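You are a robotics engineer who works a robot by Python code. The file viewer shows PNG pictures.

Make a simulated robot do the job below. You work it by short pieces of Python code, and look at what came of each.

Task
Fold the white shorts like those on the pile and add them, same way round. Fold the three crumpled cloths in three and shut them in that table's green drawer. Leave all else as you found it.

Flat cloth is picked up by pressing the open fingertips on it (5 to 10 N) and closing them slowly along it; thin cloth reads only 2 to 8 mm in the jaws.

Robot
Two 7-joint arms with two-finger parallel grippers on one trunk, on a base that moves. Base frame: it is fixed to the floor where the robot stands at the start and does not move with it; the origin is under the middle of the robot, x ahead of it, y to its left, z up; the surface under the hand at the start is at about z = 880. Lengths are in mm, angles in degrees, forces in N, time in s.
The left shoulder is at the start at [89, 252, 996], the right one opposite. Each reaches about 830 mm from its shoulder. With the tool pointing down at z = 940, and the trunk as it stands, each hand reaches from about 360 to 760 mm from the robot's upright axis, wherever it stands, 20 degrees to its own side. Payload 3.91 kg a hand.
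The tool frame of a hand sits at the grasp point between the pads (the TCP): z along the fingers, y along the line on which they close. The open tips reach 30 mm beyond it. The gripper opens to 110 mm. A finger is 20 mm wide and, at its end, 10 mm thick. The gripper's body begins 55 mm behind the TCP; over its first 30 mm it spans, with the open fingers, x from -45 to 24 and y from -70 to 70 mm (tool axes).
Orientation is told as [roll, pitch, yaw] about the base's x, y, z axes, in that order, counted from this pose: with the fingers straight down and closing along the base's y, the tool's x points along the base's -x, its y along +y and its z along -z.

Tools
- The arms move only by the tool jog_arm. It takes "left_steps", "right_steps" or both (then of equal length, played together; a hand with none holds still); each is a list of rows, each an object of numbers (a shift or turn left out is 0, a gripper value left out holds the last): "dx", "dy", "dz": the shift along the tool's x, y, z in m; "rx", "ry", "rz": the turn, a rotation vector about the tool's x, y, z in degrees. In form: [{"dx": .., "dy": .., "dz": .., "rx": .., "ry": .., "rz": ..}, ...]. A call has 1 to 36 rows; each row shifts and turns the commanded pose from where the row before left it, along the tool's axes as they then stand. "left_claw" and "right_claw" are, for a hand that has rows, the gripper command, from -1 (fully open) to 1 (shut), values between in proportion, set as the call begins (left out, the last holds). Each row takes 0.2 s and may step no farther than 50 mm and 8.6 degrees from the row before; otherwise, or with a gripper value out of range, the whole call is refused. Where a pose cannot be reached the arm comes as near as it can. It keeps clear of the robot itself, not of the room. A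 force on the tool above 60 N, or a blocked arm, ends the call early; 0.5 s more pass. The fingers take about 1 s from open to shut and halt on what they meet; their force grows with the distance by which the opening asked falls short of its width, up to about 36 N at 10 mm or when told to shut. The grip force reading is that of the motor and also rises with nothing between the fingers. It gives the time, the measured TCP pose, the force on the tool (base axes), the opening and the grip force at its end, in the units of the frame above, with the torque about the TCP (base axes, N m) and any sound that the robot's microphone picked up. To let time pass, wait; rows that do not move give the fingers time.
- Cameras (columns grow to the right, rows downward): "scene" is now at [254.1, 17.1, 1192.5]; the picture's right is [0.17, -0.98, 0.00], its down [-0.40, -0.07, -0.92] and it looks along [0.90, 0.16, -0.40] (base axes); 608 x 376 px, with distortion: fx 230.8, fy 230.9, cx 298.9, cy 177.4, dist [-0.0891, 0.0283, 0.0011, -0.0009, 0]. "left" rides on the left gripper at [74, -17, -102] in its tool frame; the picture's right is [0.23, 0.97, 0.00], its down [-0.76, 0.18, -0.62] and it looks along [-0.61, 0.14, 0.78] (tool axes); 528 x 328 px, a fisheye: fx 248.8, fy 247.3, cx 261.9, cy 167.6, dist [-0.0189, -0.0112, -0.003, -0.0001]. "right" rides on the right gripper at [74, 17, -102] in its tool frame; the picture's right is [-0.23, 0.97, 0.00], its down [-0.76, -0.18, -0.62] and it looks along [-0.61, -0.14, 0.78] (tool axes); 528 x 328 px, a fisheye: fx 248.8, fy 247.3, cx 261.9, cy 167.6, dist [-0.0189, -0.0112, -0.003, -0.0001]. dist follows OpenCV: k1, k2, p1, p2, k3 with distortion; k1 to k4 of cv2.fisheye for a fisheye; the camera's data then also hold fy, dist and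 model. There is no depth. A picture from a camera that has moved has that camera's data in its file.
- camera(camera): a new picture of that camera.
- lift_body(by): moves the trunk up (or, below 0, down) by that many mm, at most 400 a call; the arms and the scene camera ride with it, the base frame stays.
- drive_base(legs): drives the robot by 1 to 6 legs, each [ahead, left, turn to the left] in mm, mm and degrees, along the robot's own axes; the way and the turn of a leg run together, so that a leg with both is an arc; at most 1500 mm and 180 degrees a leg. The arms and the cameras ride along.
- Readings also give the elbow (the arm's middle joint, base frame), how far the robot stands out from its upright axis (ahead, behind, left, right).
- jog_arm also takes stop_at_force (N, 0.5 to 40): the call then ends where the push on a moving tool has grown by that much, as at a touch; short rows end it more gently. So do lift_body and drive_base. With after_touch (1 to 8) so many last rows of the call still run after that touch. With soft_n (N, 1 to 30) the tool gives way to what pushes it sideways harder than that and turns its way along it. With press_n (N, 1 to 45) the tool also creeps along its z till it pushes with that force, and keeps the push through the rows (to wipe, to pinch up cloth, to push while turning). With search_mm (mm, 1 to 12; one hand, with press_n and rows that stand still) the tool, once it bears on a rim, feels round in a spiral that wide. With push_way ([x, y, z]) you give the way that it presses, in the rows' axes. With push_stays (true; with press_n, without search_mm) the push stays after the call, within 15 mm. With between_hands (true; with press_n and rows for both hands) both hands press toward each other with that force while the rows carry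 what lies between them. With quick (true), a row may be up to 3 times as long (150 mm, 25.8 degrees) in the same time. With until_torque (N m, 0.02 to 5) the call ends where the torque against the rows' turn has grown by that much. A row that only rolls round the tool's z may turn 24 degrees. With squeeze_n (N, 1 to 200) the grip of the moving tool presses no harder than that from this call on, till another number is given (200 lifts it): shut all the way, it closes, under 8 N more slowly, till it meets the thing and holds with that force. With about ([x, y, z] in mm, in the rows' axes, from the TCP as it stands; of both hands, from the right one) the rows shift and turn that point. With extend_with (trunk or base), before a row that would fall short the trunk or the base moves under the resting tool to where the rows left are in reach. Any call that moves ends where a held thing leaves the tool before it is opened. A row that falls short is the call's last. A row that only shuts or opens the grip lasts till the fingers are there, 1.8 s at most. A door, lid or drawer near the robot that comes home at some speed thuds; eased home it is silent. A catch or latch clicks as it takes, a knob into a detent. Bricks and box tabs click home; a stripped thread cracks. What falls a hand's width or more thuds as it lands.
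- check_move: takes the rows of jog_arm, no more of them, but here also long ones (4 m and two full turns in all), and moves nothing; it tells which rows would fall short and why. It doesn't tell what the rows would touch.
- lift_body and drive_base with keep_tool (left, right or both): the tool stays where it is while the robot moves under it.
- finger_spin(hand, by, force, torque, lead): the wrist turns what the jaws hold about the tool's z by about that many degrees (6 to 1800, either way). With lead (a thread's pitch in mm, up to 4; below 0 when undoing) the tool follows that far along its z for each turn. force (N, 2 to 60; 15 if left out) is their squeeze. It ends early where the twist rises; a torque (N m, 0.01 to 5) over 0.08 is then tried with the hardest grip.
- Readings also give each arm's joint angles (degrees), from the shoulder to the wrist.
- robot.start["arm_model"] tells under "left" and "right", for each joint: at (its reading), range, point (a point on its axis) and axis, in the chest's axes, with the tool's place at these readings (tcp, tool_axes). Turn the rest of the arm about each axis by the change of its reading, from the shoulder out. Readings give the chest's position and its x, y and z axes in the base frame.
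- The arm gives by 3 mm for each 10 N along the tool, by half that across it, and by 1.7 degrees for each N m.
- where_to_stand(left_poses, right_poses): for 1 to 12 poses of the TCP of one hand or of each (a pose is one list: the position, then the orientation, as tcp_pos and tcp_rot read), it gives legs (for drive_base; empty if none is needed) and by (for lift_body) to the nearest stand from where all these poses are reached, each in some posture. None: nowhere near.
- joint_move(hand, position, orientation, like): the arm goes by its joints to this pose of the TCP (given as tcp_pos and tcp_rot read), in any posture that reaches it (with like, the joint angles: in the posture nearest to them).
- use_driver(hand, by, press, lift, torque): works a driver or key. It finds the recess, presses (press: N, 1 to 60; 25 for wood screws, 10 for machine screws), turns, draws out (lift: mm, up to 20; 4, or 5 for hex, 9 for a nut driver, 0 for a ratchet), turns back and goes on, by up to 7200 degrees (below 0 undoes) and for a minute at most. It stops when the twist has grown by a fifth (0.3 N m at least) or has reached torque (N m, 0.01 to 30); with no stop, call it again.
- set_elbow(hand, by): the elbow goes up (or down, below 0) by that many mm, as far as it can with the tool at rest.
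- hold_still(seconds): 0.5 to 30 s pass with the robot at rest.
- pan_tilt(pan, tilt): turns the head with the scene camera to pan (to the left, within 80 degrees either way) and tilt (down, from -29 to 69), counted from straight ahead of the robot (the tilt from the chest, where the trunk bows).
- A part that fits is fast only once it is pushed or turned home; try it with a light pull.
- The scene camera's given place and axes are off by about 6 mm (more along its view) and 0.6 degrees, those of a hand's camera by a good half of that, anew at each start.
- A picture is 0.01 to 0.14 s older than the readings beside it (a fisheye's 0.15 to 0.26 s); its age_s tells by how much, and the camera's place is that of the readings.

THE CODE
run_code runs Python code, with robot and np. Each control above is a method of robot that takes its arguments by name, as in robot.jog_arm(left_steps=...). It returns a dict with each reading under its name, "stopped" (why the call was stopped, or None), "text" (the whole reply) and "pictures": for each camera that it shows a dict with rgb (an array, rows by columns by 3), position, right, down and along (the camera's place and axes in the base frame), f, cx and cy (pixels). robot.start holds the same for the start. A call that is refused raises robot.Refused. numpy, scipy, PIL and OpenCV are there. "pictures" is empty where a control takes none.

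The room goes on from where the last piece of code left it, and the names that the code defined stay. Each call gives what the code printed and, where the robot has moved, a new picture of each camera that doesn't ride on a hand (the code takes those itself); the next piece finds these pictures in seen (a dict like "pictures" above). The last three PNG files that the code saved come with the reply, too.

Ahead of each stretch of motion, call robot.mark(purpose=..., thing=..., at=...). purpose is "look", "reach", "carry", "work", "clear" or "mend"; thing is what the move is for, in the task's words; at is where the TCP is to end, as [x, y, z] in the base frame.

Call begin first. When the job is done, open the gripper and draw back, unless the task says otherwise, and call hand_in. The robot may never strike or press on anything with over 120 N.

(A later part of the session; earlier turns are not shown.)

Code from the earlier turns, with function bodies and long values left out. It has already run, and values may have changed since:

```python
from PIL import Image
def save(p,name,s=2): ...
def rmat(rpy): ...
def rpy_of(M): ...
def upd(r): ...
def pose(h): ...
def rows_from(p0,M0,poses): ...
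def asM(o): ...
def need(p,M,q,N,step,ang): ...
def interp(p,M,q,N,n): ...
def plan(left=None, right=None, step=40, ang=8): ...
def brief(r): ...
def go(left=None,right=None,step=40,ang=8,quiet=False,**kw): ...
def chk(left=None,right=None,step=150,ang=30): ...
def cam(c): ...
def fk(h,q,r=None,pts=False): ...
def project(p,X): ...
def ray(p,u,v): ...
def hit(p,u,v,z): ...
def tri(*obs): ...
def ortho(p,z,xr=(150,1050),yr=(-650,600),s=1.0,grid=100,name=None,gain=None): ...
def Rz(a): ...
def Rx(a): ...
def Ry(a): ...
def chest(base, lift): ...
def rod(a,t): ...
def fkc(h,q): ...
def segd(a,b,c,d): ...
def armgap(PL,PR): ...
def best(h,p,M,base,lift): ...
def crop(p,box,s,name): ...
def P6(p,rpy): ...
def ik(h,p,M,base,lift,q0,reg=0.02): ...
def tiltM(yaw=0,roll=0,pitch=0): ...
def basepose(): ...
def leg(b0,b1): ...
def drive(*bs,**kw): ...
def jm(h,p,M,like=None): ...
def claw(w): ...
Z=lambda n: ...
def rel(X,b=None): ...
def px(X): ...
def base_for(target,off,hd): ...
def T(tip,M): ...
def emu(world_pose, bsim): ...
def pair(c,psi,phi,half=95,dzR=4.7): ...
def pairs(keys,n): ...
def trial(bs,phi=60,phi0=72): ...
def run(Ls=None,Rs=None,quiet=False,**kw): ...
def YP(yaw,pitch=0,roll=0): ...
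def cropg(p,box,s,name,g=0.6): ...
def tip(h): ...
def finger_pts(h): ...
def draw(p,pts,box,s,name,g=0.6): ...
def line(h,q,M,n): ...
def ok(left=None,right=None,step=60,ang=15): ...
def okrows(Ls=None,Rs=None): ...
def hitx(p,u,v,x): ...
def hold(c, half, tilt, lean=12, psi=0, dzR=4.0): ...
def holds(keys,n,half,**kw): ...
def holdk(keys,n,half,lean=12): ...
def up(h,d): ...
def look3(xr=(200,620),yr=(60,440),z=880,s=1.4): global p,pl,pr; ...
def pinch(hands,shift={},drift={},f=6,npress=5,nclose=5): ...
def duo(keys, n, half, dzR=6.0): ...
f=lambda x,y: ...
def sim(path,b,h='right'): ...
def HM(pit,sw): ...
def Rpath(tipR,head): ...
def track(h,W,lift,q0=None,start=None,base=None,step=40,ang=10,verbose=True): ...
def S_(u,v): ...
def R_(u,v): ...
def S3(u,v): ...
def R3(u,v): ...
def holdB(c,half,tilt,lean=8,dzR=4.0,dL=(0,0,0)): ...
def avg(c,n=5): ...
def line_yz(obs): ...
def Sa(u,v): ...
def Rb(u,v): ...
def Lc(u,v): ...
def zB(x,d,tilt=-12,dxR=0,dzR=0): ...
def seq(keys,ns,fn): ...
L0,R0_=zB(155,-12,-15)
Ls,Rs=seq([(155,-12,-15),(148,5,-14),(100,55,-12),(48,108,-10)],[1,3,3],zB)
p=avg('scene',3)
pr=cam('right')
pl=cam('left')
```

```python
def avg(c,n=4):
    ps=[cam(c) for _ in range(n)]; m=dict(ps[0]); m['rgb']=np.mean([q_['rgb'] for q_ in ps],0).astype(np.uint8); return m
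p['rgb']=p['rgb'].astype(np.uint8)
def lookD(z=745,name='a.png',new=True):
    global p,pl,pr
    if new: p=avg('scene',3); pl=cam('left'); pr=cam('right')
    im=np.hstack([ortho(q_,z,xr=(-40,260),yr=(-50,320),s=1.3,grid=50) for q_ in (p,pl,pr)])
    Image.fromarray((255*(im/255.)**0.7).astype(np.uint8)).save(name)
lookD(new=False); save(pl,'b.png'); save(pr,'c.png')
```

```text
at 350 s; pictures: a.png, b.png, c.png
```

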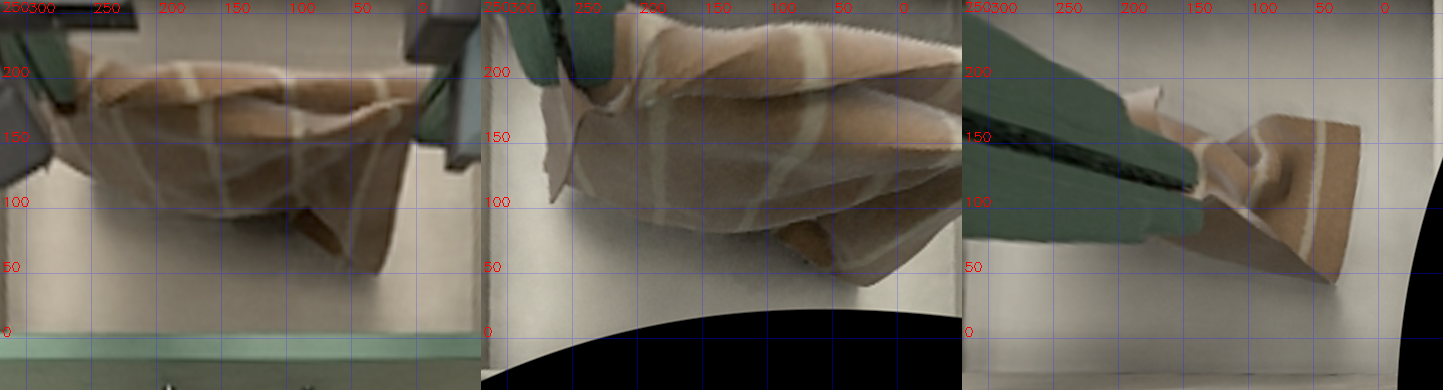

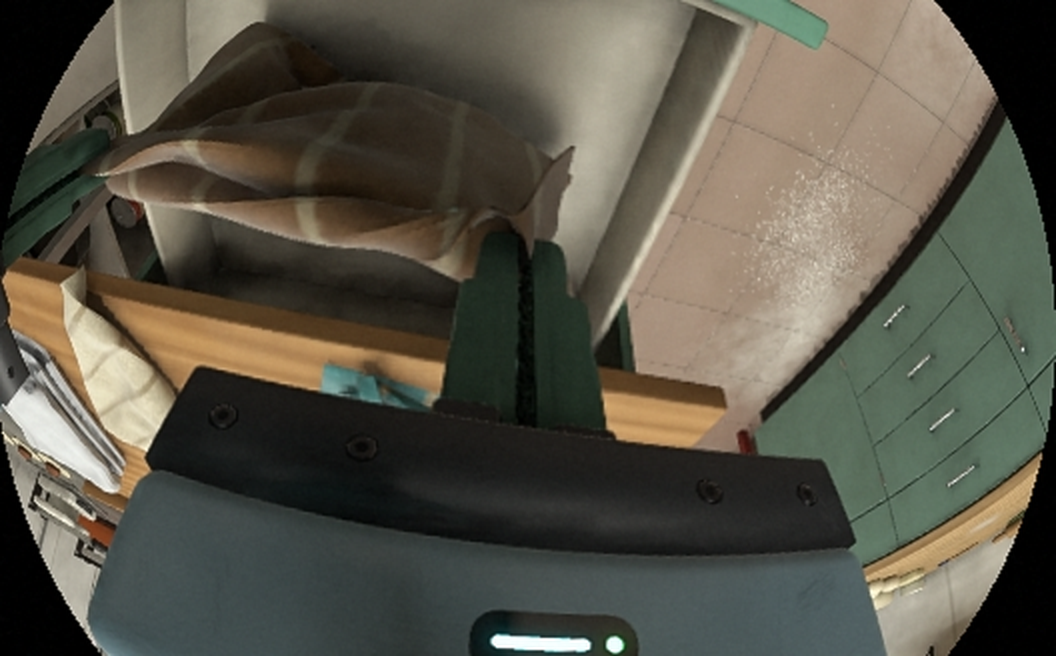

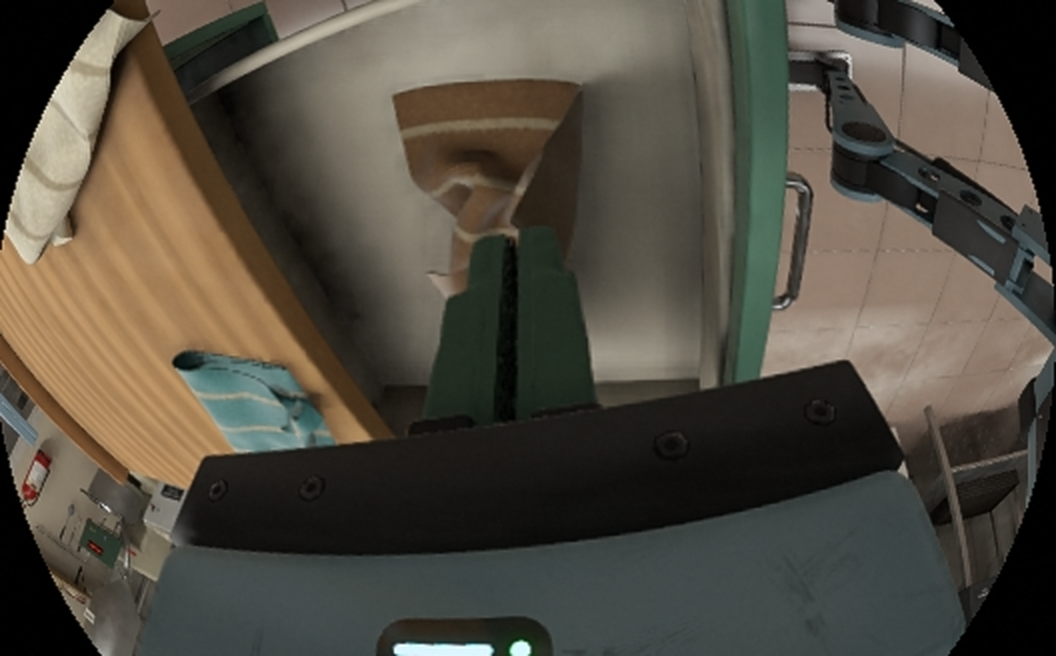

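```python
def zC(x,z,tilt=-10,dxR=0,dzR=4):
    return T((x,229,z),YP(0,tilt)), T((x+dxR,31,z+dzR),Ry(tilt)@YP(90,-6))
Lw,Rw=zC(44,920,-10,4,10)
r=run(line('left',*Lw,3),line('right',*Rw,3))
lookD(); cropg(p,(205,130,385,290),5,'b.png',0.55); cropg(pr,(130,0,400,220),4,'c.png',0.6)
```

```text
t=351.1 stopped=None base=[-386.3, 136.2, -1.1]
 left [39.2, 229.1, 948.8] [-0.1, -9.9, 0.1] F[-0.1, -0.7, -0.2] w2.5 g19.6
 right [44.3, 27.9, 959.7] [-9.8, -5.9, 90.8] F[-0.2, 1.2, -0.6] w2.7 g22.0
 left joints allow a turn about the tool's z of: [260.0, -80.0] | right joints allow a turn about the tool's z of: [190.0, -160.0]
at 351 s; pictures: scene, a.png, b.png, c.png
```

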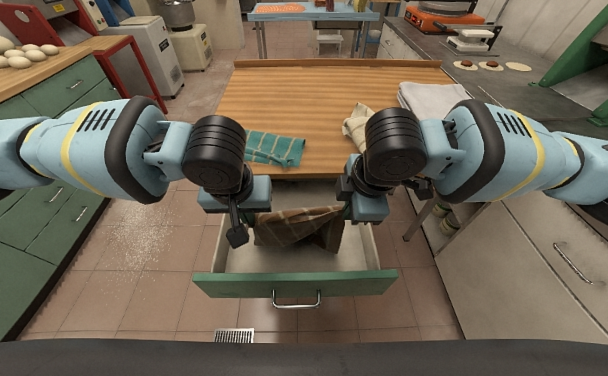

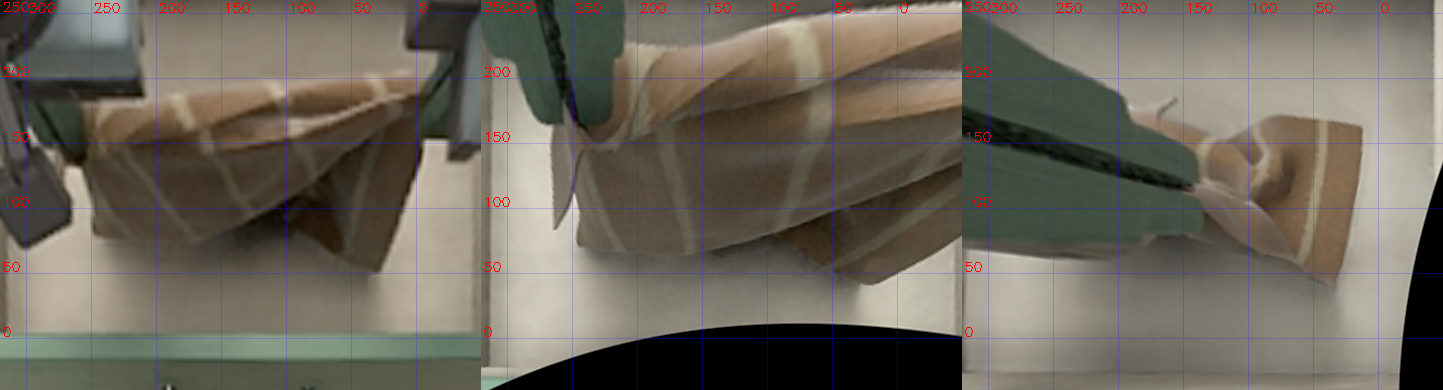

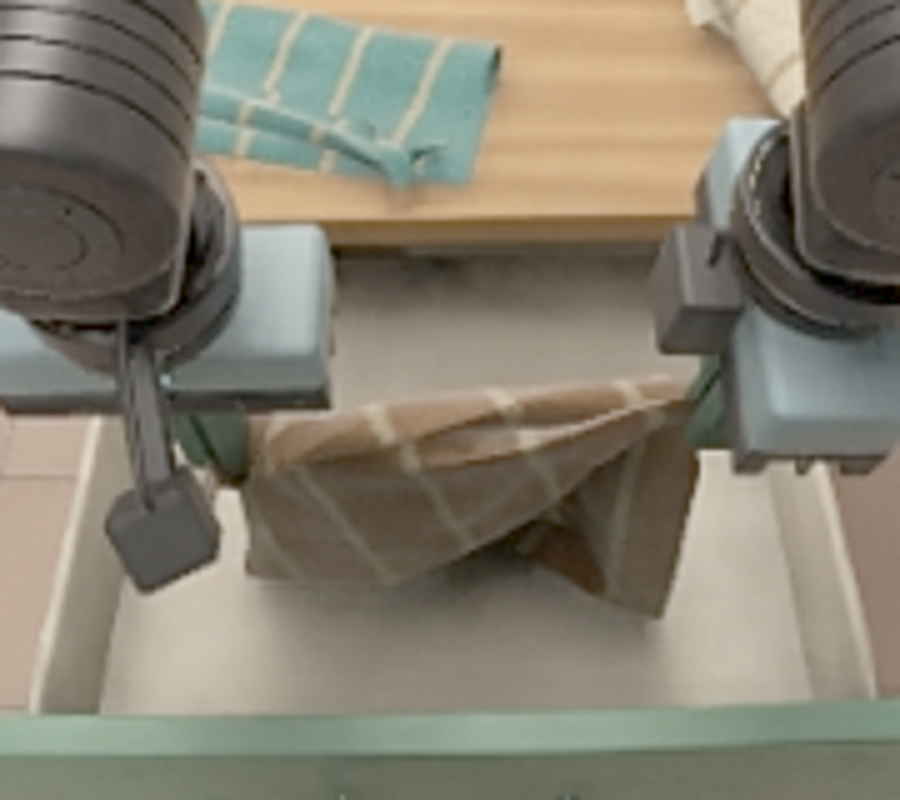

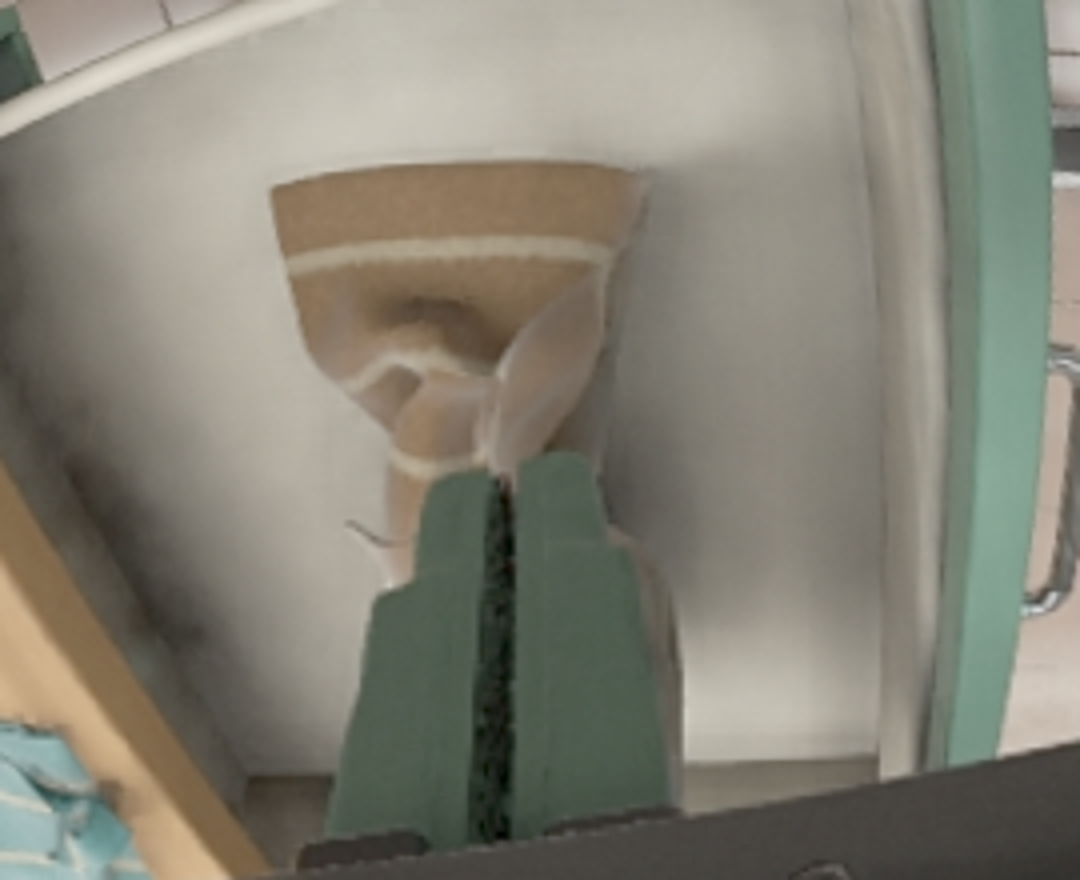

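```python
def zC(x,z,tilt=-10,dxR=0,dzR=4):
    return T((x,236,z),YP(0,tilt)), T((x+dxR,38,z+dzR),Ry(tilt)@YP(90,-6))
Ls,Rs=seq([(44,920,-10),(90,1030,-14),(165,1085,-18)],[3,3],zC)
L2,R2=seq([(165,1085,-18),(190,1060,-15),(90,1030,-8),(10,975,2),(-30,930,8)],[1,3,3,2],zC)
print(okrows(Ls+L2,Rs+R2))
if okrows(Ls,Rs):
    robot.mark(purpose='mend',thing='brown cloth, lift to lay it again',at=[float(v) for v in Ls[-1][0]])
    r=run(Ls,Rs); r=upd(robot.hold_still(seconds=0.8))
lookD(); cropg(p,(205,85,385,245),6,'b.png',0.55); cropg(pr,(130,0,400,220),4,'c.png',0.6)
```

```text
True
t=353.2 stopped=None base=[-386.3, 136.2, -1.1]
 left [155.0, 234.6, 1114.3] [0.4, -17.9, 0.0] F[-0.4, -0.6, -0.4] w2.5 g19.2
 right [154.9, 35.4, 1117.6] [-18.0, -5.6, 91.9] F[0.0, 0.7, -0.7] w2.7 g21.8
 left joints allow a turn about the tool's z of: [240.0, -100.0] | right joints allow a turn about the tool's z of: [200.0, -140.0]
at 357 s; pictures: scene, a.png, b.png, c.png
```

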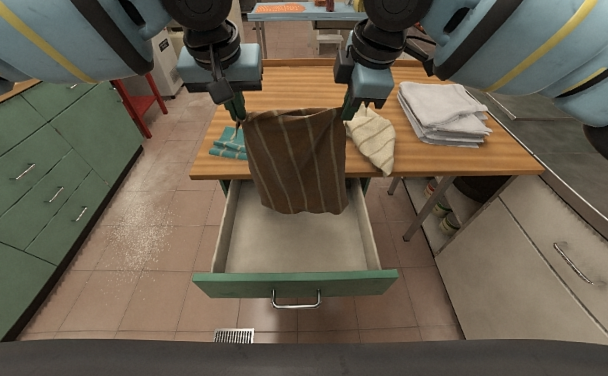

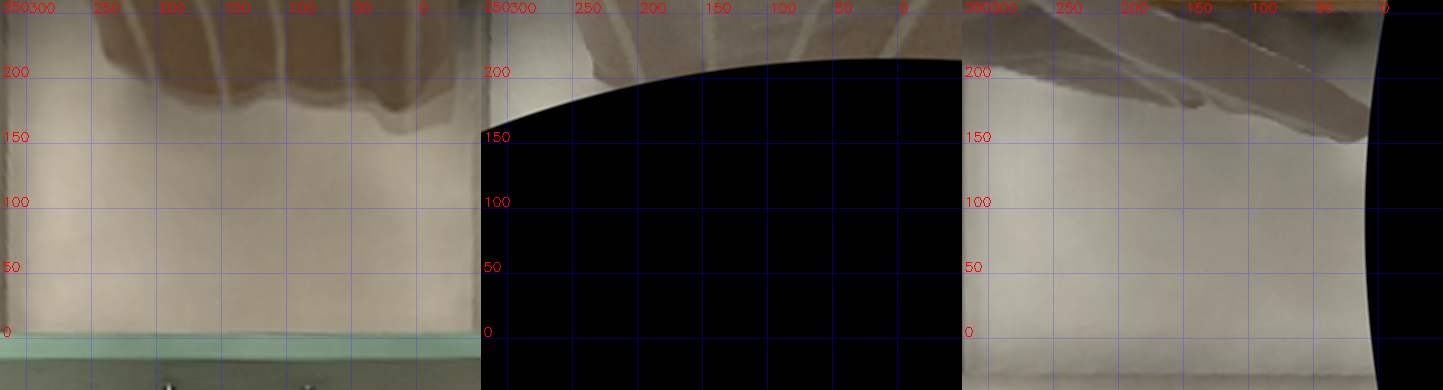

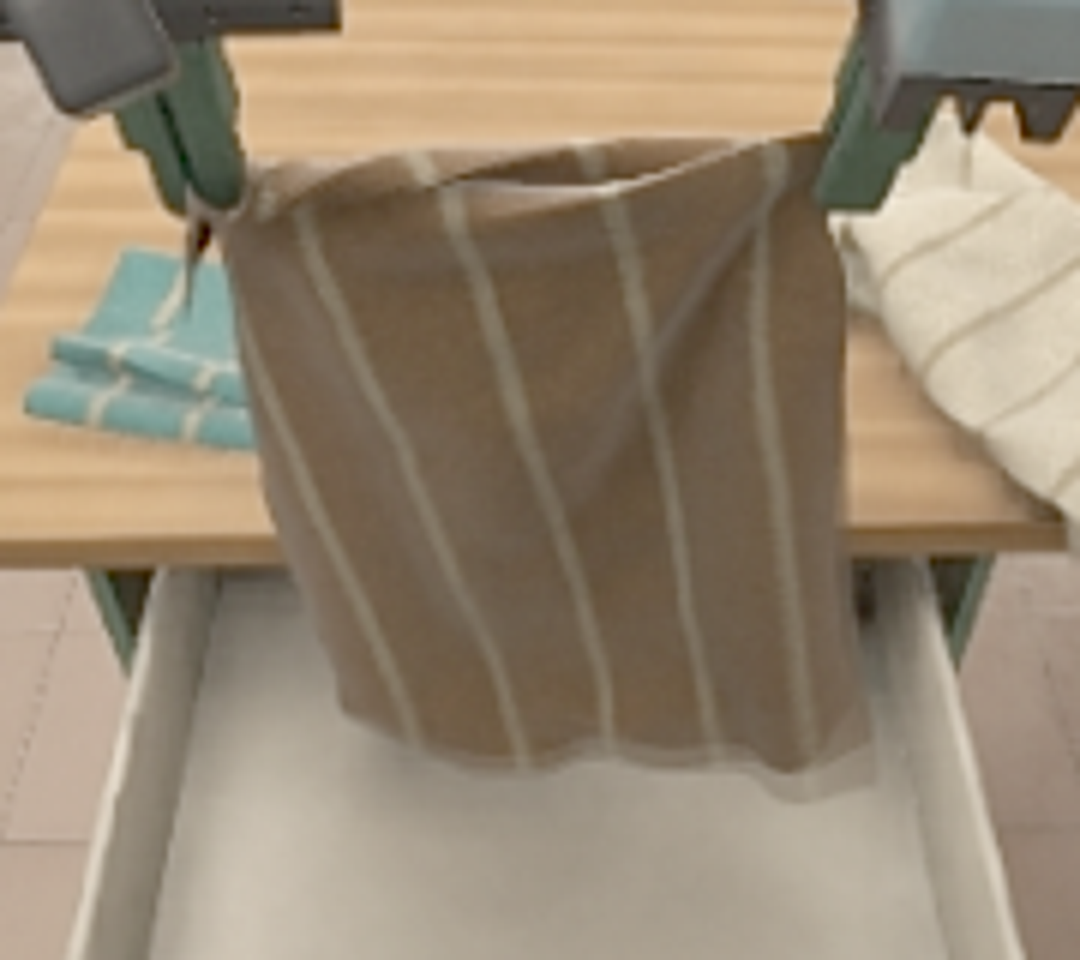

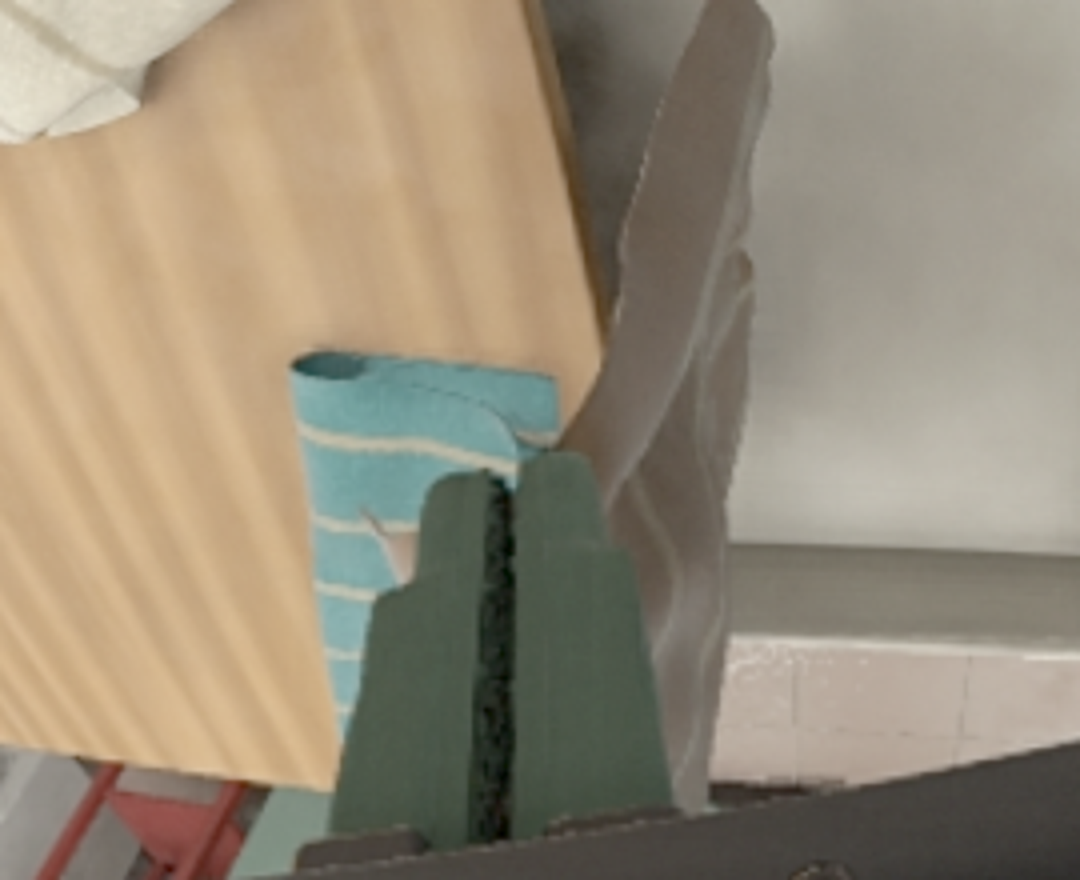

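```python
r=upd(robot.hold_still(seconds=2))
p=cam('scene'); pl=cam('left'); pr=cam('right')
cropg(p,(245,170,365,230),10,'a.png',0.55); cropg(pl,(100,0,340,80),5,'b.png',0.55); cropg(pr,(260,0,360,130),8,'c.png',0.55)
print(pl['position'],pr['position'])
```

```text
[  54.1  216.9 1187.9] [ 110.3  -48.4 1200.5]
at 360 s; pictures: scene, a.png, b.png, c.png
```

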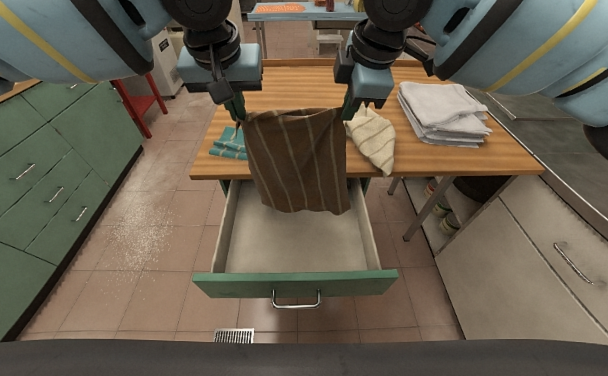

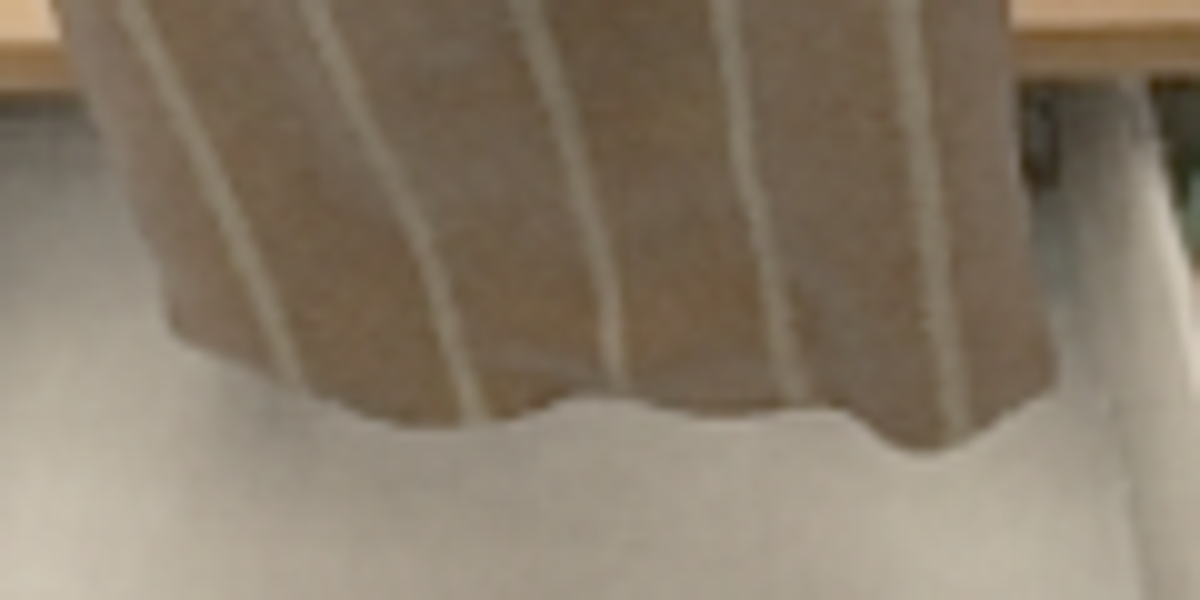

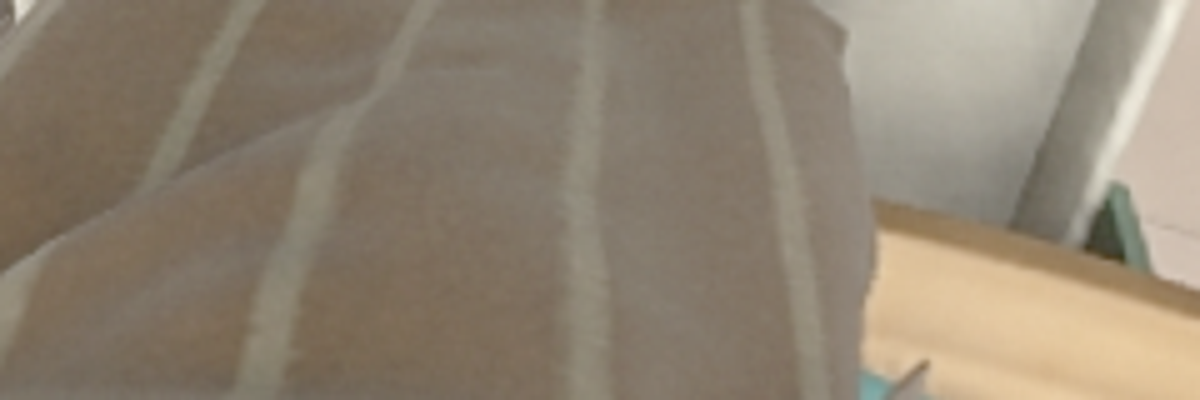

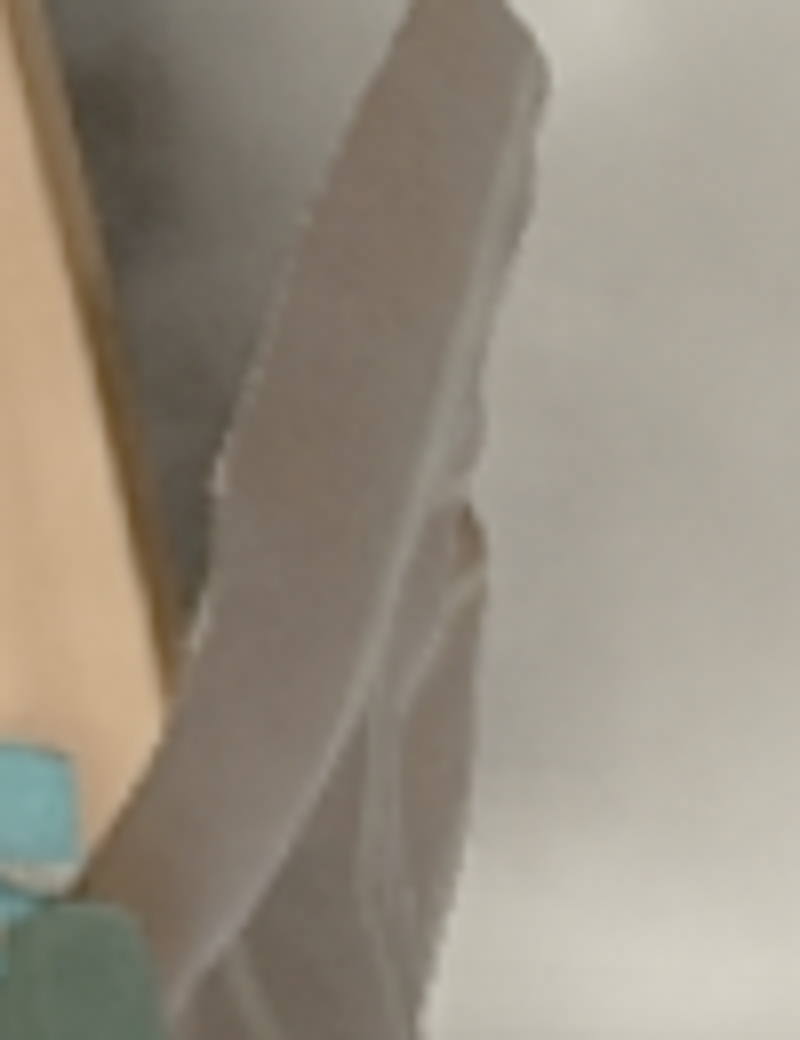

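```python
Sa=lambda u,v:(p,245+u/10-.5,170+v/10-.5); Lb=lambda u,v:(pl,100+u/5-.5,v/5-.5); Rc=lambda u,v:(pr,260+u/8-.5,v/8-.5)
print('left corner',tri(Sa(170,335),Lb(848,35)))
print('S5 end',tri(Sa(958,440),Rc(537,50)))
print('S2 end',tri(Sa(475,423),Rc(485,565)))
print('S3 end',tri(Sa(618,392),Rc(455,495)))
for u,v in ((170,335),(293,392),(475,423),(618,392),(793,405),(958,440),(1058,383)):
    print([hitx(*Sa(u,v),x).round() for x in (145,165)])
```

```text
left corner (array([189.83218551, 232.30901627, 781.15703931]), [np.float64(0.1), np.float64(0.1)])
S5 end (array([140.04856258,  13.8965636 , 796.04994592]), [np.float64(0.7), np.float64(0.7)])
S2 end (array([170.96744886, 144.97367598, 761.67294313]), [np.float64(0.4), np.float64(0.4)])
S3 end (array([167.33453229, 109.39485229, 789.89408293]), [np.float64(6.1), np.float64(6.1)])
[array([145., 221., 843.]), array([165., 226., 816.])]
[array([145., 192., 817.]), array([165., 195., 788.])]
[array([145., 144., 801.]), array([165., 145., 771.])]
[array([145., 106., 815.]), array([165., 105., 786.])]
[array([145.,  60., 808.]), array([165.,  55., 778.])]
[array([145.,  13., 789.]), array([165.,   6., 758.])]
[array([145., -10., 816.]), array([165., -18., 786.])]
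at 360 s; pictures: none, as the robot has not moved
```

```python
def zC(x,z,tilt=-10,dxR=0,dzR=-10):
    return T((x,244,z),YP(0,tilt)), T((x+dxR,46,z+dzR),Ry(tilt)@YP(90,-6))
L0,R0_=zC(186,1064,-15)
Ls=line('left',*L0,2); Rs=line('right',*R0_,2)
L2,R2=seq([(186,1064,-15),(115,1036,-8),(35,985,0),(-12,940,5)],[3,3,3],zC)
if okrows(Ls+L2,Rs+R2):
    robot.mark(purpose='work',thing='brown cloth, fold in three in the drawer',at=[float(v) for v in L2[-1][0]])
    r=run(Ls+L2,Rs+R2)
lookD(); cropg(p,(205,150,385,310),5,'b.png',0.55); cropg(pr,(100,0,400,220),4,'c.png',0.6)
```

```text
t=362.3 stopped=None base=[-386.3, 136.2, -1.1]
 left [-9.2, 244.8, 969.2] [-0.2, 4.8, -0.1] F[-0.2, -0.4, -0.2] w2.5 g19.2
 right [-8.8, 42.9, 959.2] [4.7, -5.9, 89.7] F[0.1, 1.4, -1.0] w2.7 g22.0
 left joints allow a turn about the tool's z of: [260.0, -80.0] | right joints allow a turn about the tool's z of: [170.0, -160.0]
at 363 s; pictures: scene, a.png, b.png, c.png
```

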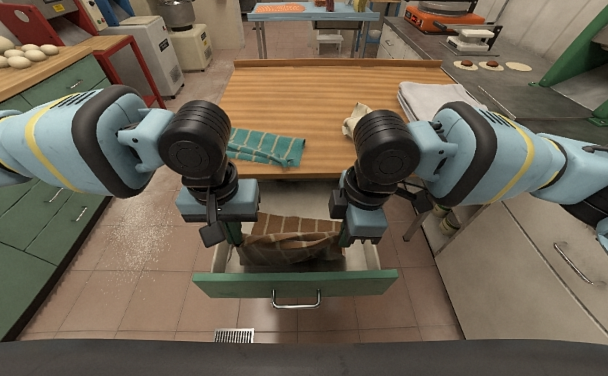

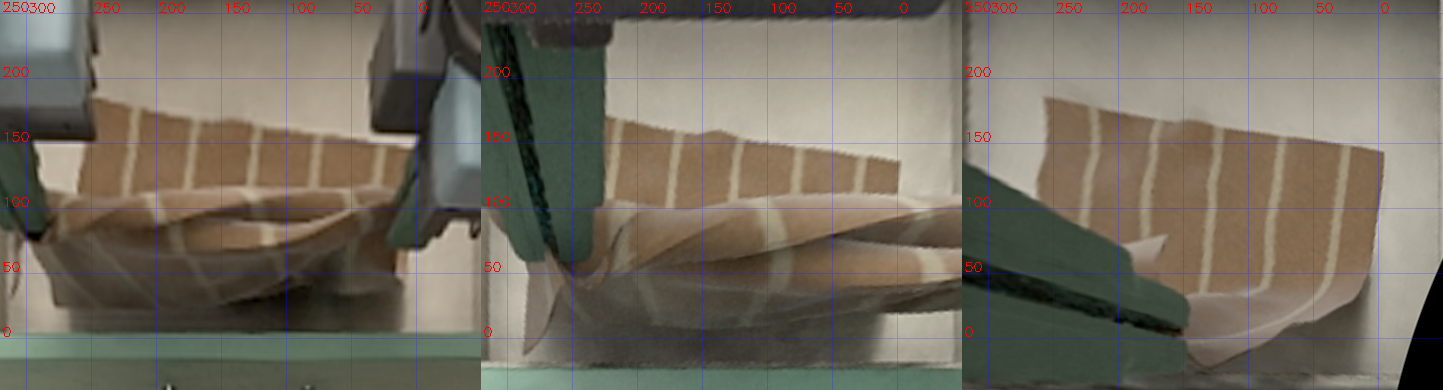

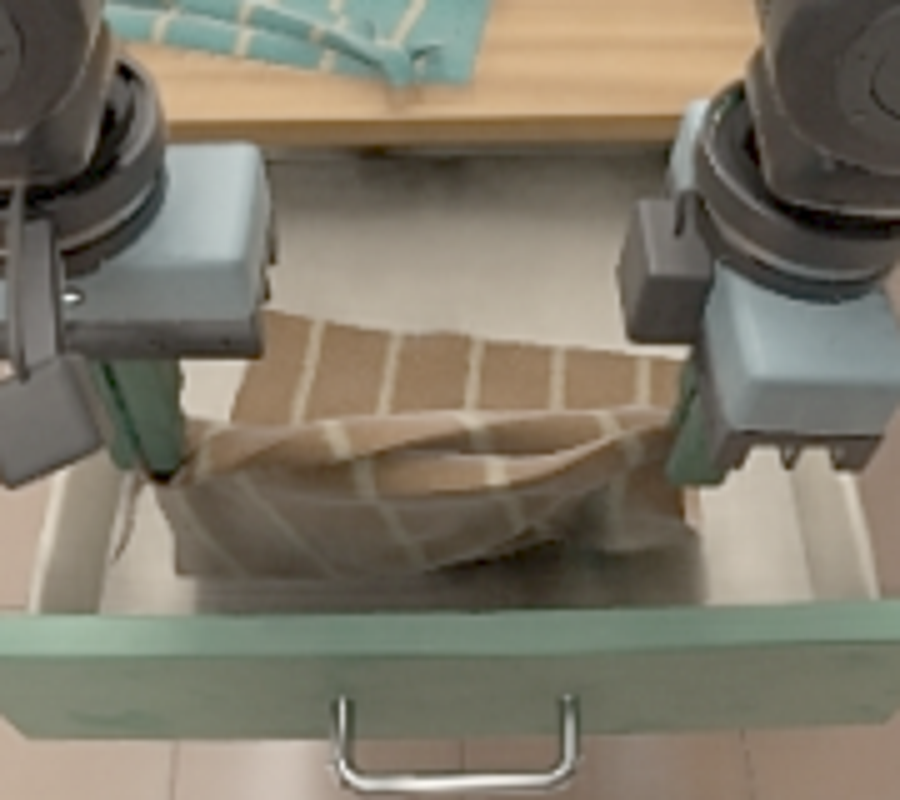

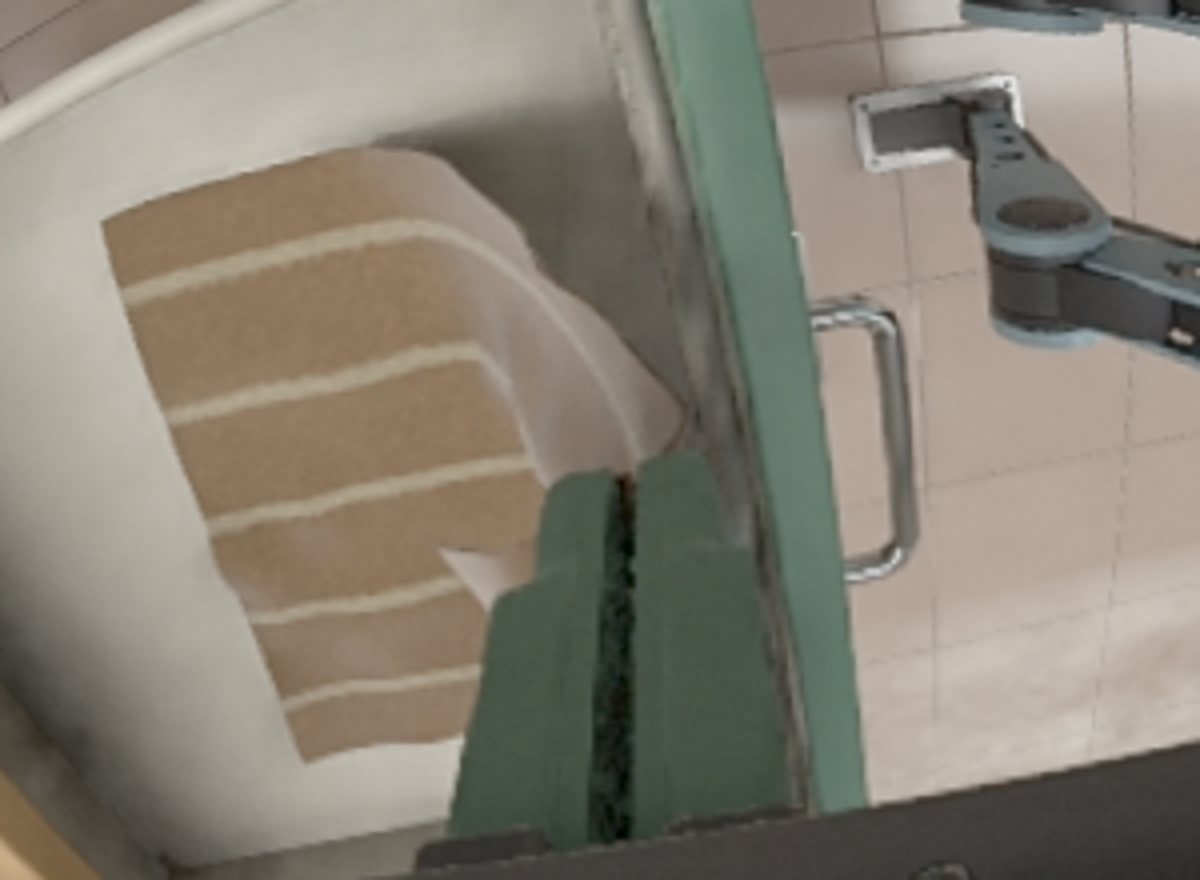

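```python
F0=np.array([162,126.]); hd=-7.5; U=np.array([np.cos(np.radians(hd)),np.sin(np.radians(hd))]); V=np.array([-U[1],U[0]])
def zD(uL,zL,uR,zR,tilt):
    a_=F0+uL*U+89*V; b_=F0+uR*U-107*V
    return T((*a_,zL),YP(hd,tilt)), T((*b_,zR),Rz(hd)@Ry(tilt)@YP(90,-6))
keys=[(-188,940,-162,930,5),(-112,950,-112,928,-5),(-56,895,-56,873,-10),(2,836,2,815,-15)]
Ls,Rs=seq(keys,[3,3,3],zD)
print([np.linalg.norm(a_[0]+30*a_[1][:,2]-b_[0]-30*b_[1][:,2]).round() for a_,b_ in zip(Ls,Rs)])
if okrows(Ls,Rs): r=run(Ls,Rs)
lookD(); cropg(p,(205,150,385,310),5,'b.png',0.55); cropg(pr,(100,0,400,220),4,'c.png',0.6)
```

```text
[np.float64(197.0), np.float64(197.0), np.float64(197.0), np.float64(197.0), np.float64(197.0), np.float64(197.0), np.float64(197.0), np.float64(197.0), np.float64(197.0)]
t=365.3 stopped=None base=[-386.3, 136.2, -1.1]
 left [168.3, 213.9, 864.6] [0.3, -14.7, -7.8] F[-0.7, -1.5, -0.7] w2.5 g19.3
 right [141.8, 17.5, 843.7] [-14.9, -5.9, 84.2] F[0.2, 1.6, -0.4] w2.7 g21.5
 left joints allow a turn about the tool's z of: [240.0, -110.0] | right joints allow a turn about the tool's z of: [240.0, -170.0]
at 365 s; pictures: scene, a.png, b.png, c.png
```

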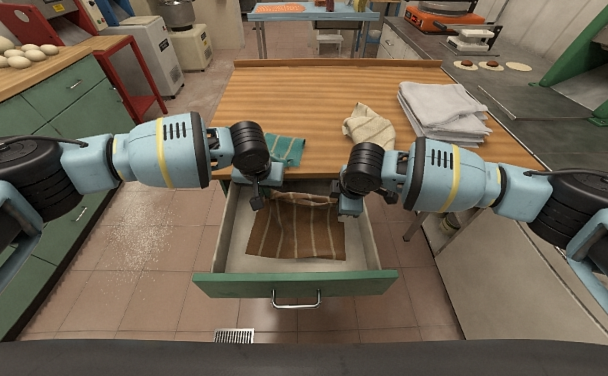

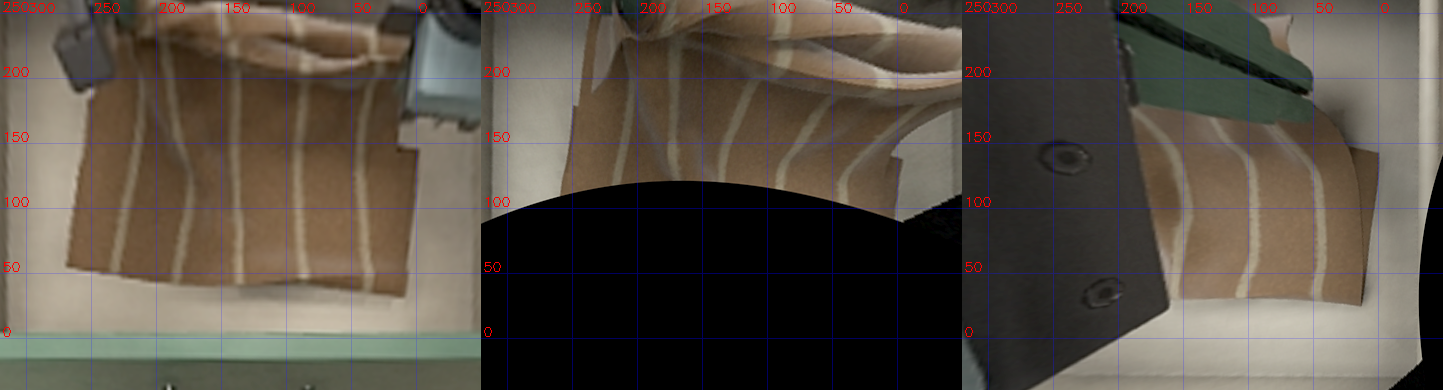

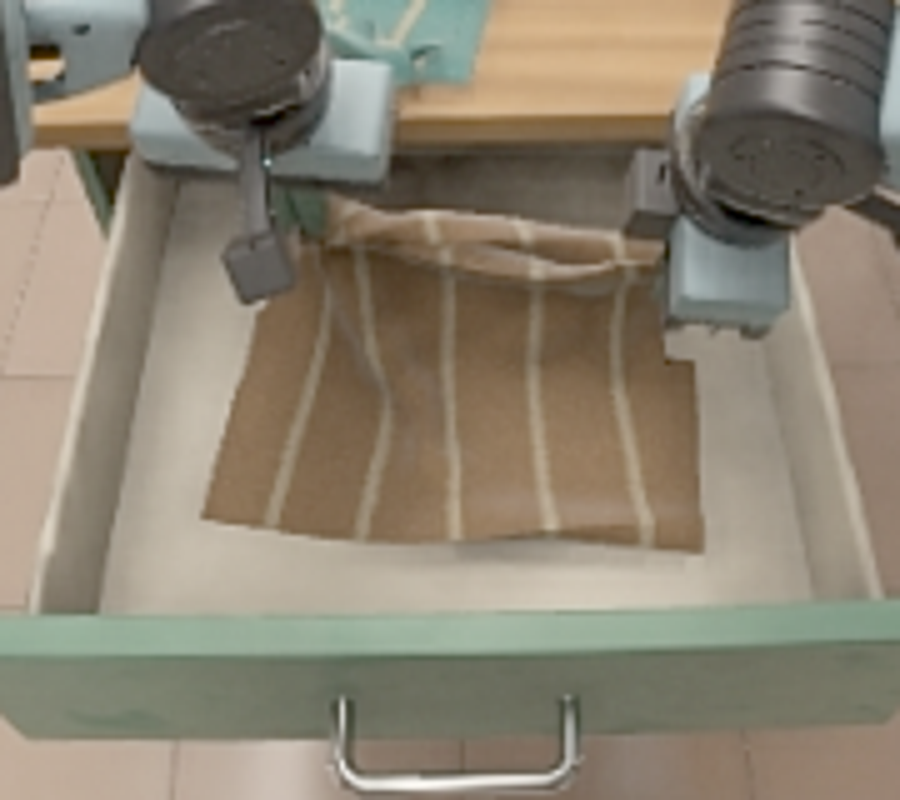

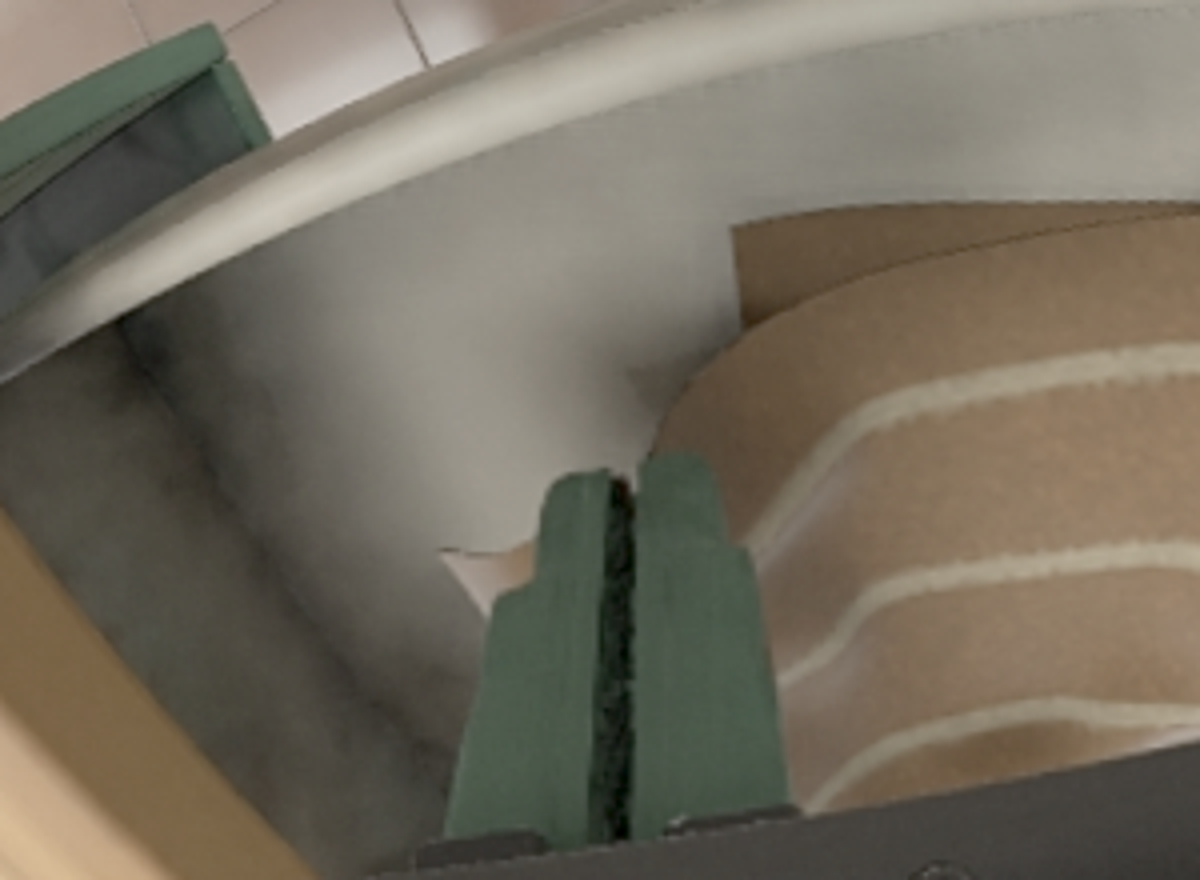

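```python
def zD(uL,zL,uR,zR,tilt,tiltR):
    a_=F0+uL*U+89*V; b_=F0+uR*U-105*V
    return T((*a_,zL),YP(hd,tilt)), T((*b_,zR),Rz(hd)@Ry(tiltR)@YP(90,-6))
keys=[(2,836,2,815,-15,-15),(-32,820,-24,803,-16,-20),(-64,796,-44,788,-17,-25),(-88,770,-58,773,-18,-28)]
Ls,Rs=seq(keys,[2,2,2],zD)
if okrows(Ls,Rs): r=run(Ls,Rs)
lookD(z=755); cropg(p,(205,150,385,310),5,'b.png',0.55); cropg(pr,(60,0,400,240),4,'c.png',0.6)
```

```text
t=367.1 stopped=None base=[-386.3, 136.2, -1.1]
 left [76.8, 226.9, 798.3] [-0.2, -18.1, -7.1] F[-0.2, -0.9, -0.3] w2.5 g19.2
 right [76.1, 28.2, 799.3] [-28.2, -5.1, 85.1] F[0.2, 1.0, -0.1] w2.7 g22.0
 left joints allow a turn about the tool's z of: [280.0, -160.0] | right joints allow a turn about the tool's z of: [240.0, -220.0]
at 367 s; pictures: scene, a.png, b.png, c.png
```

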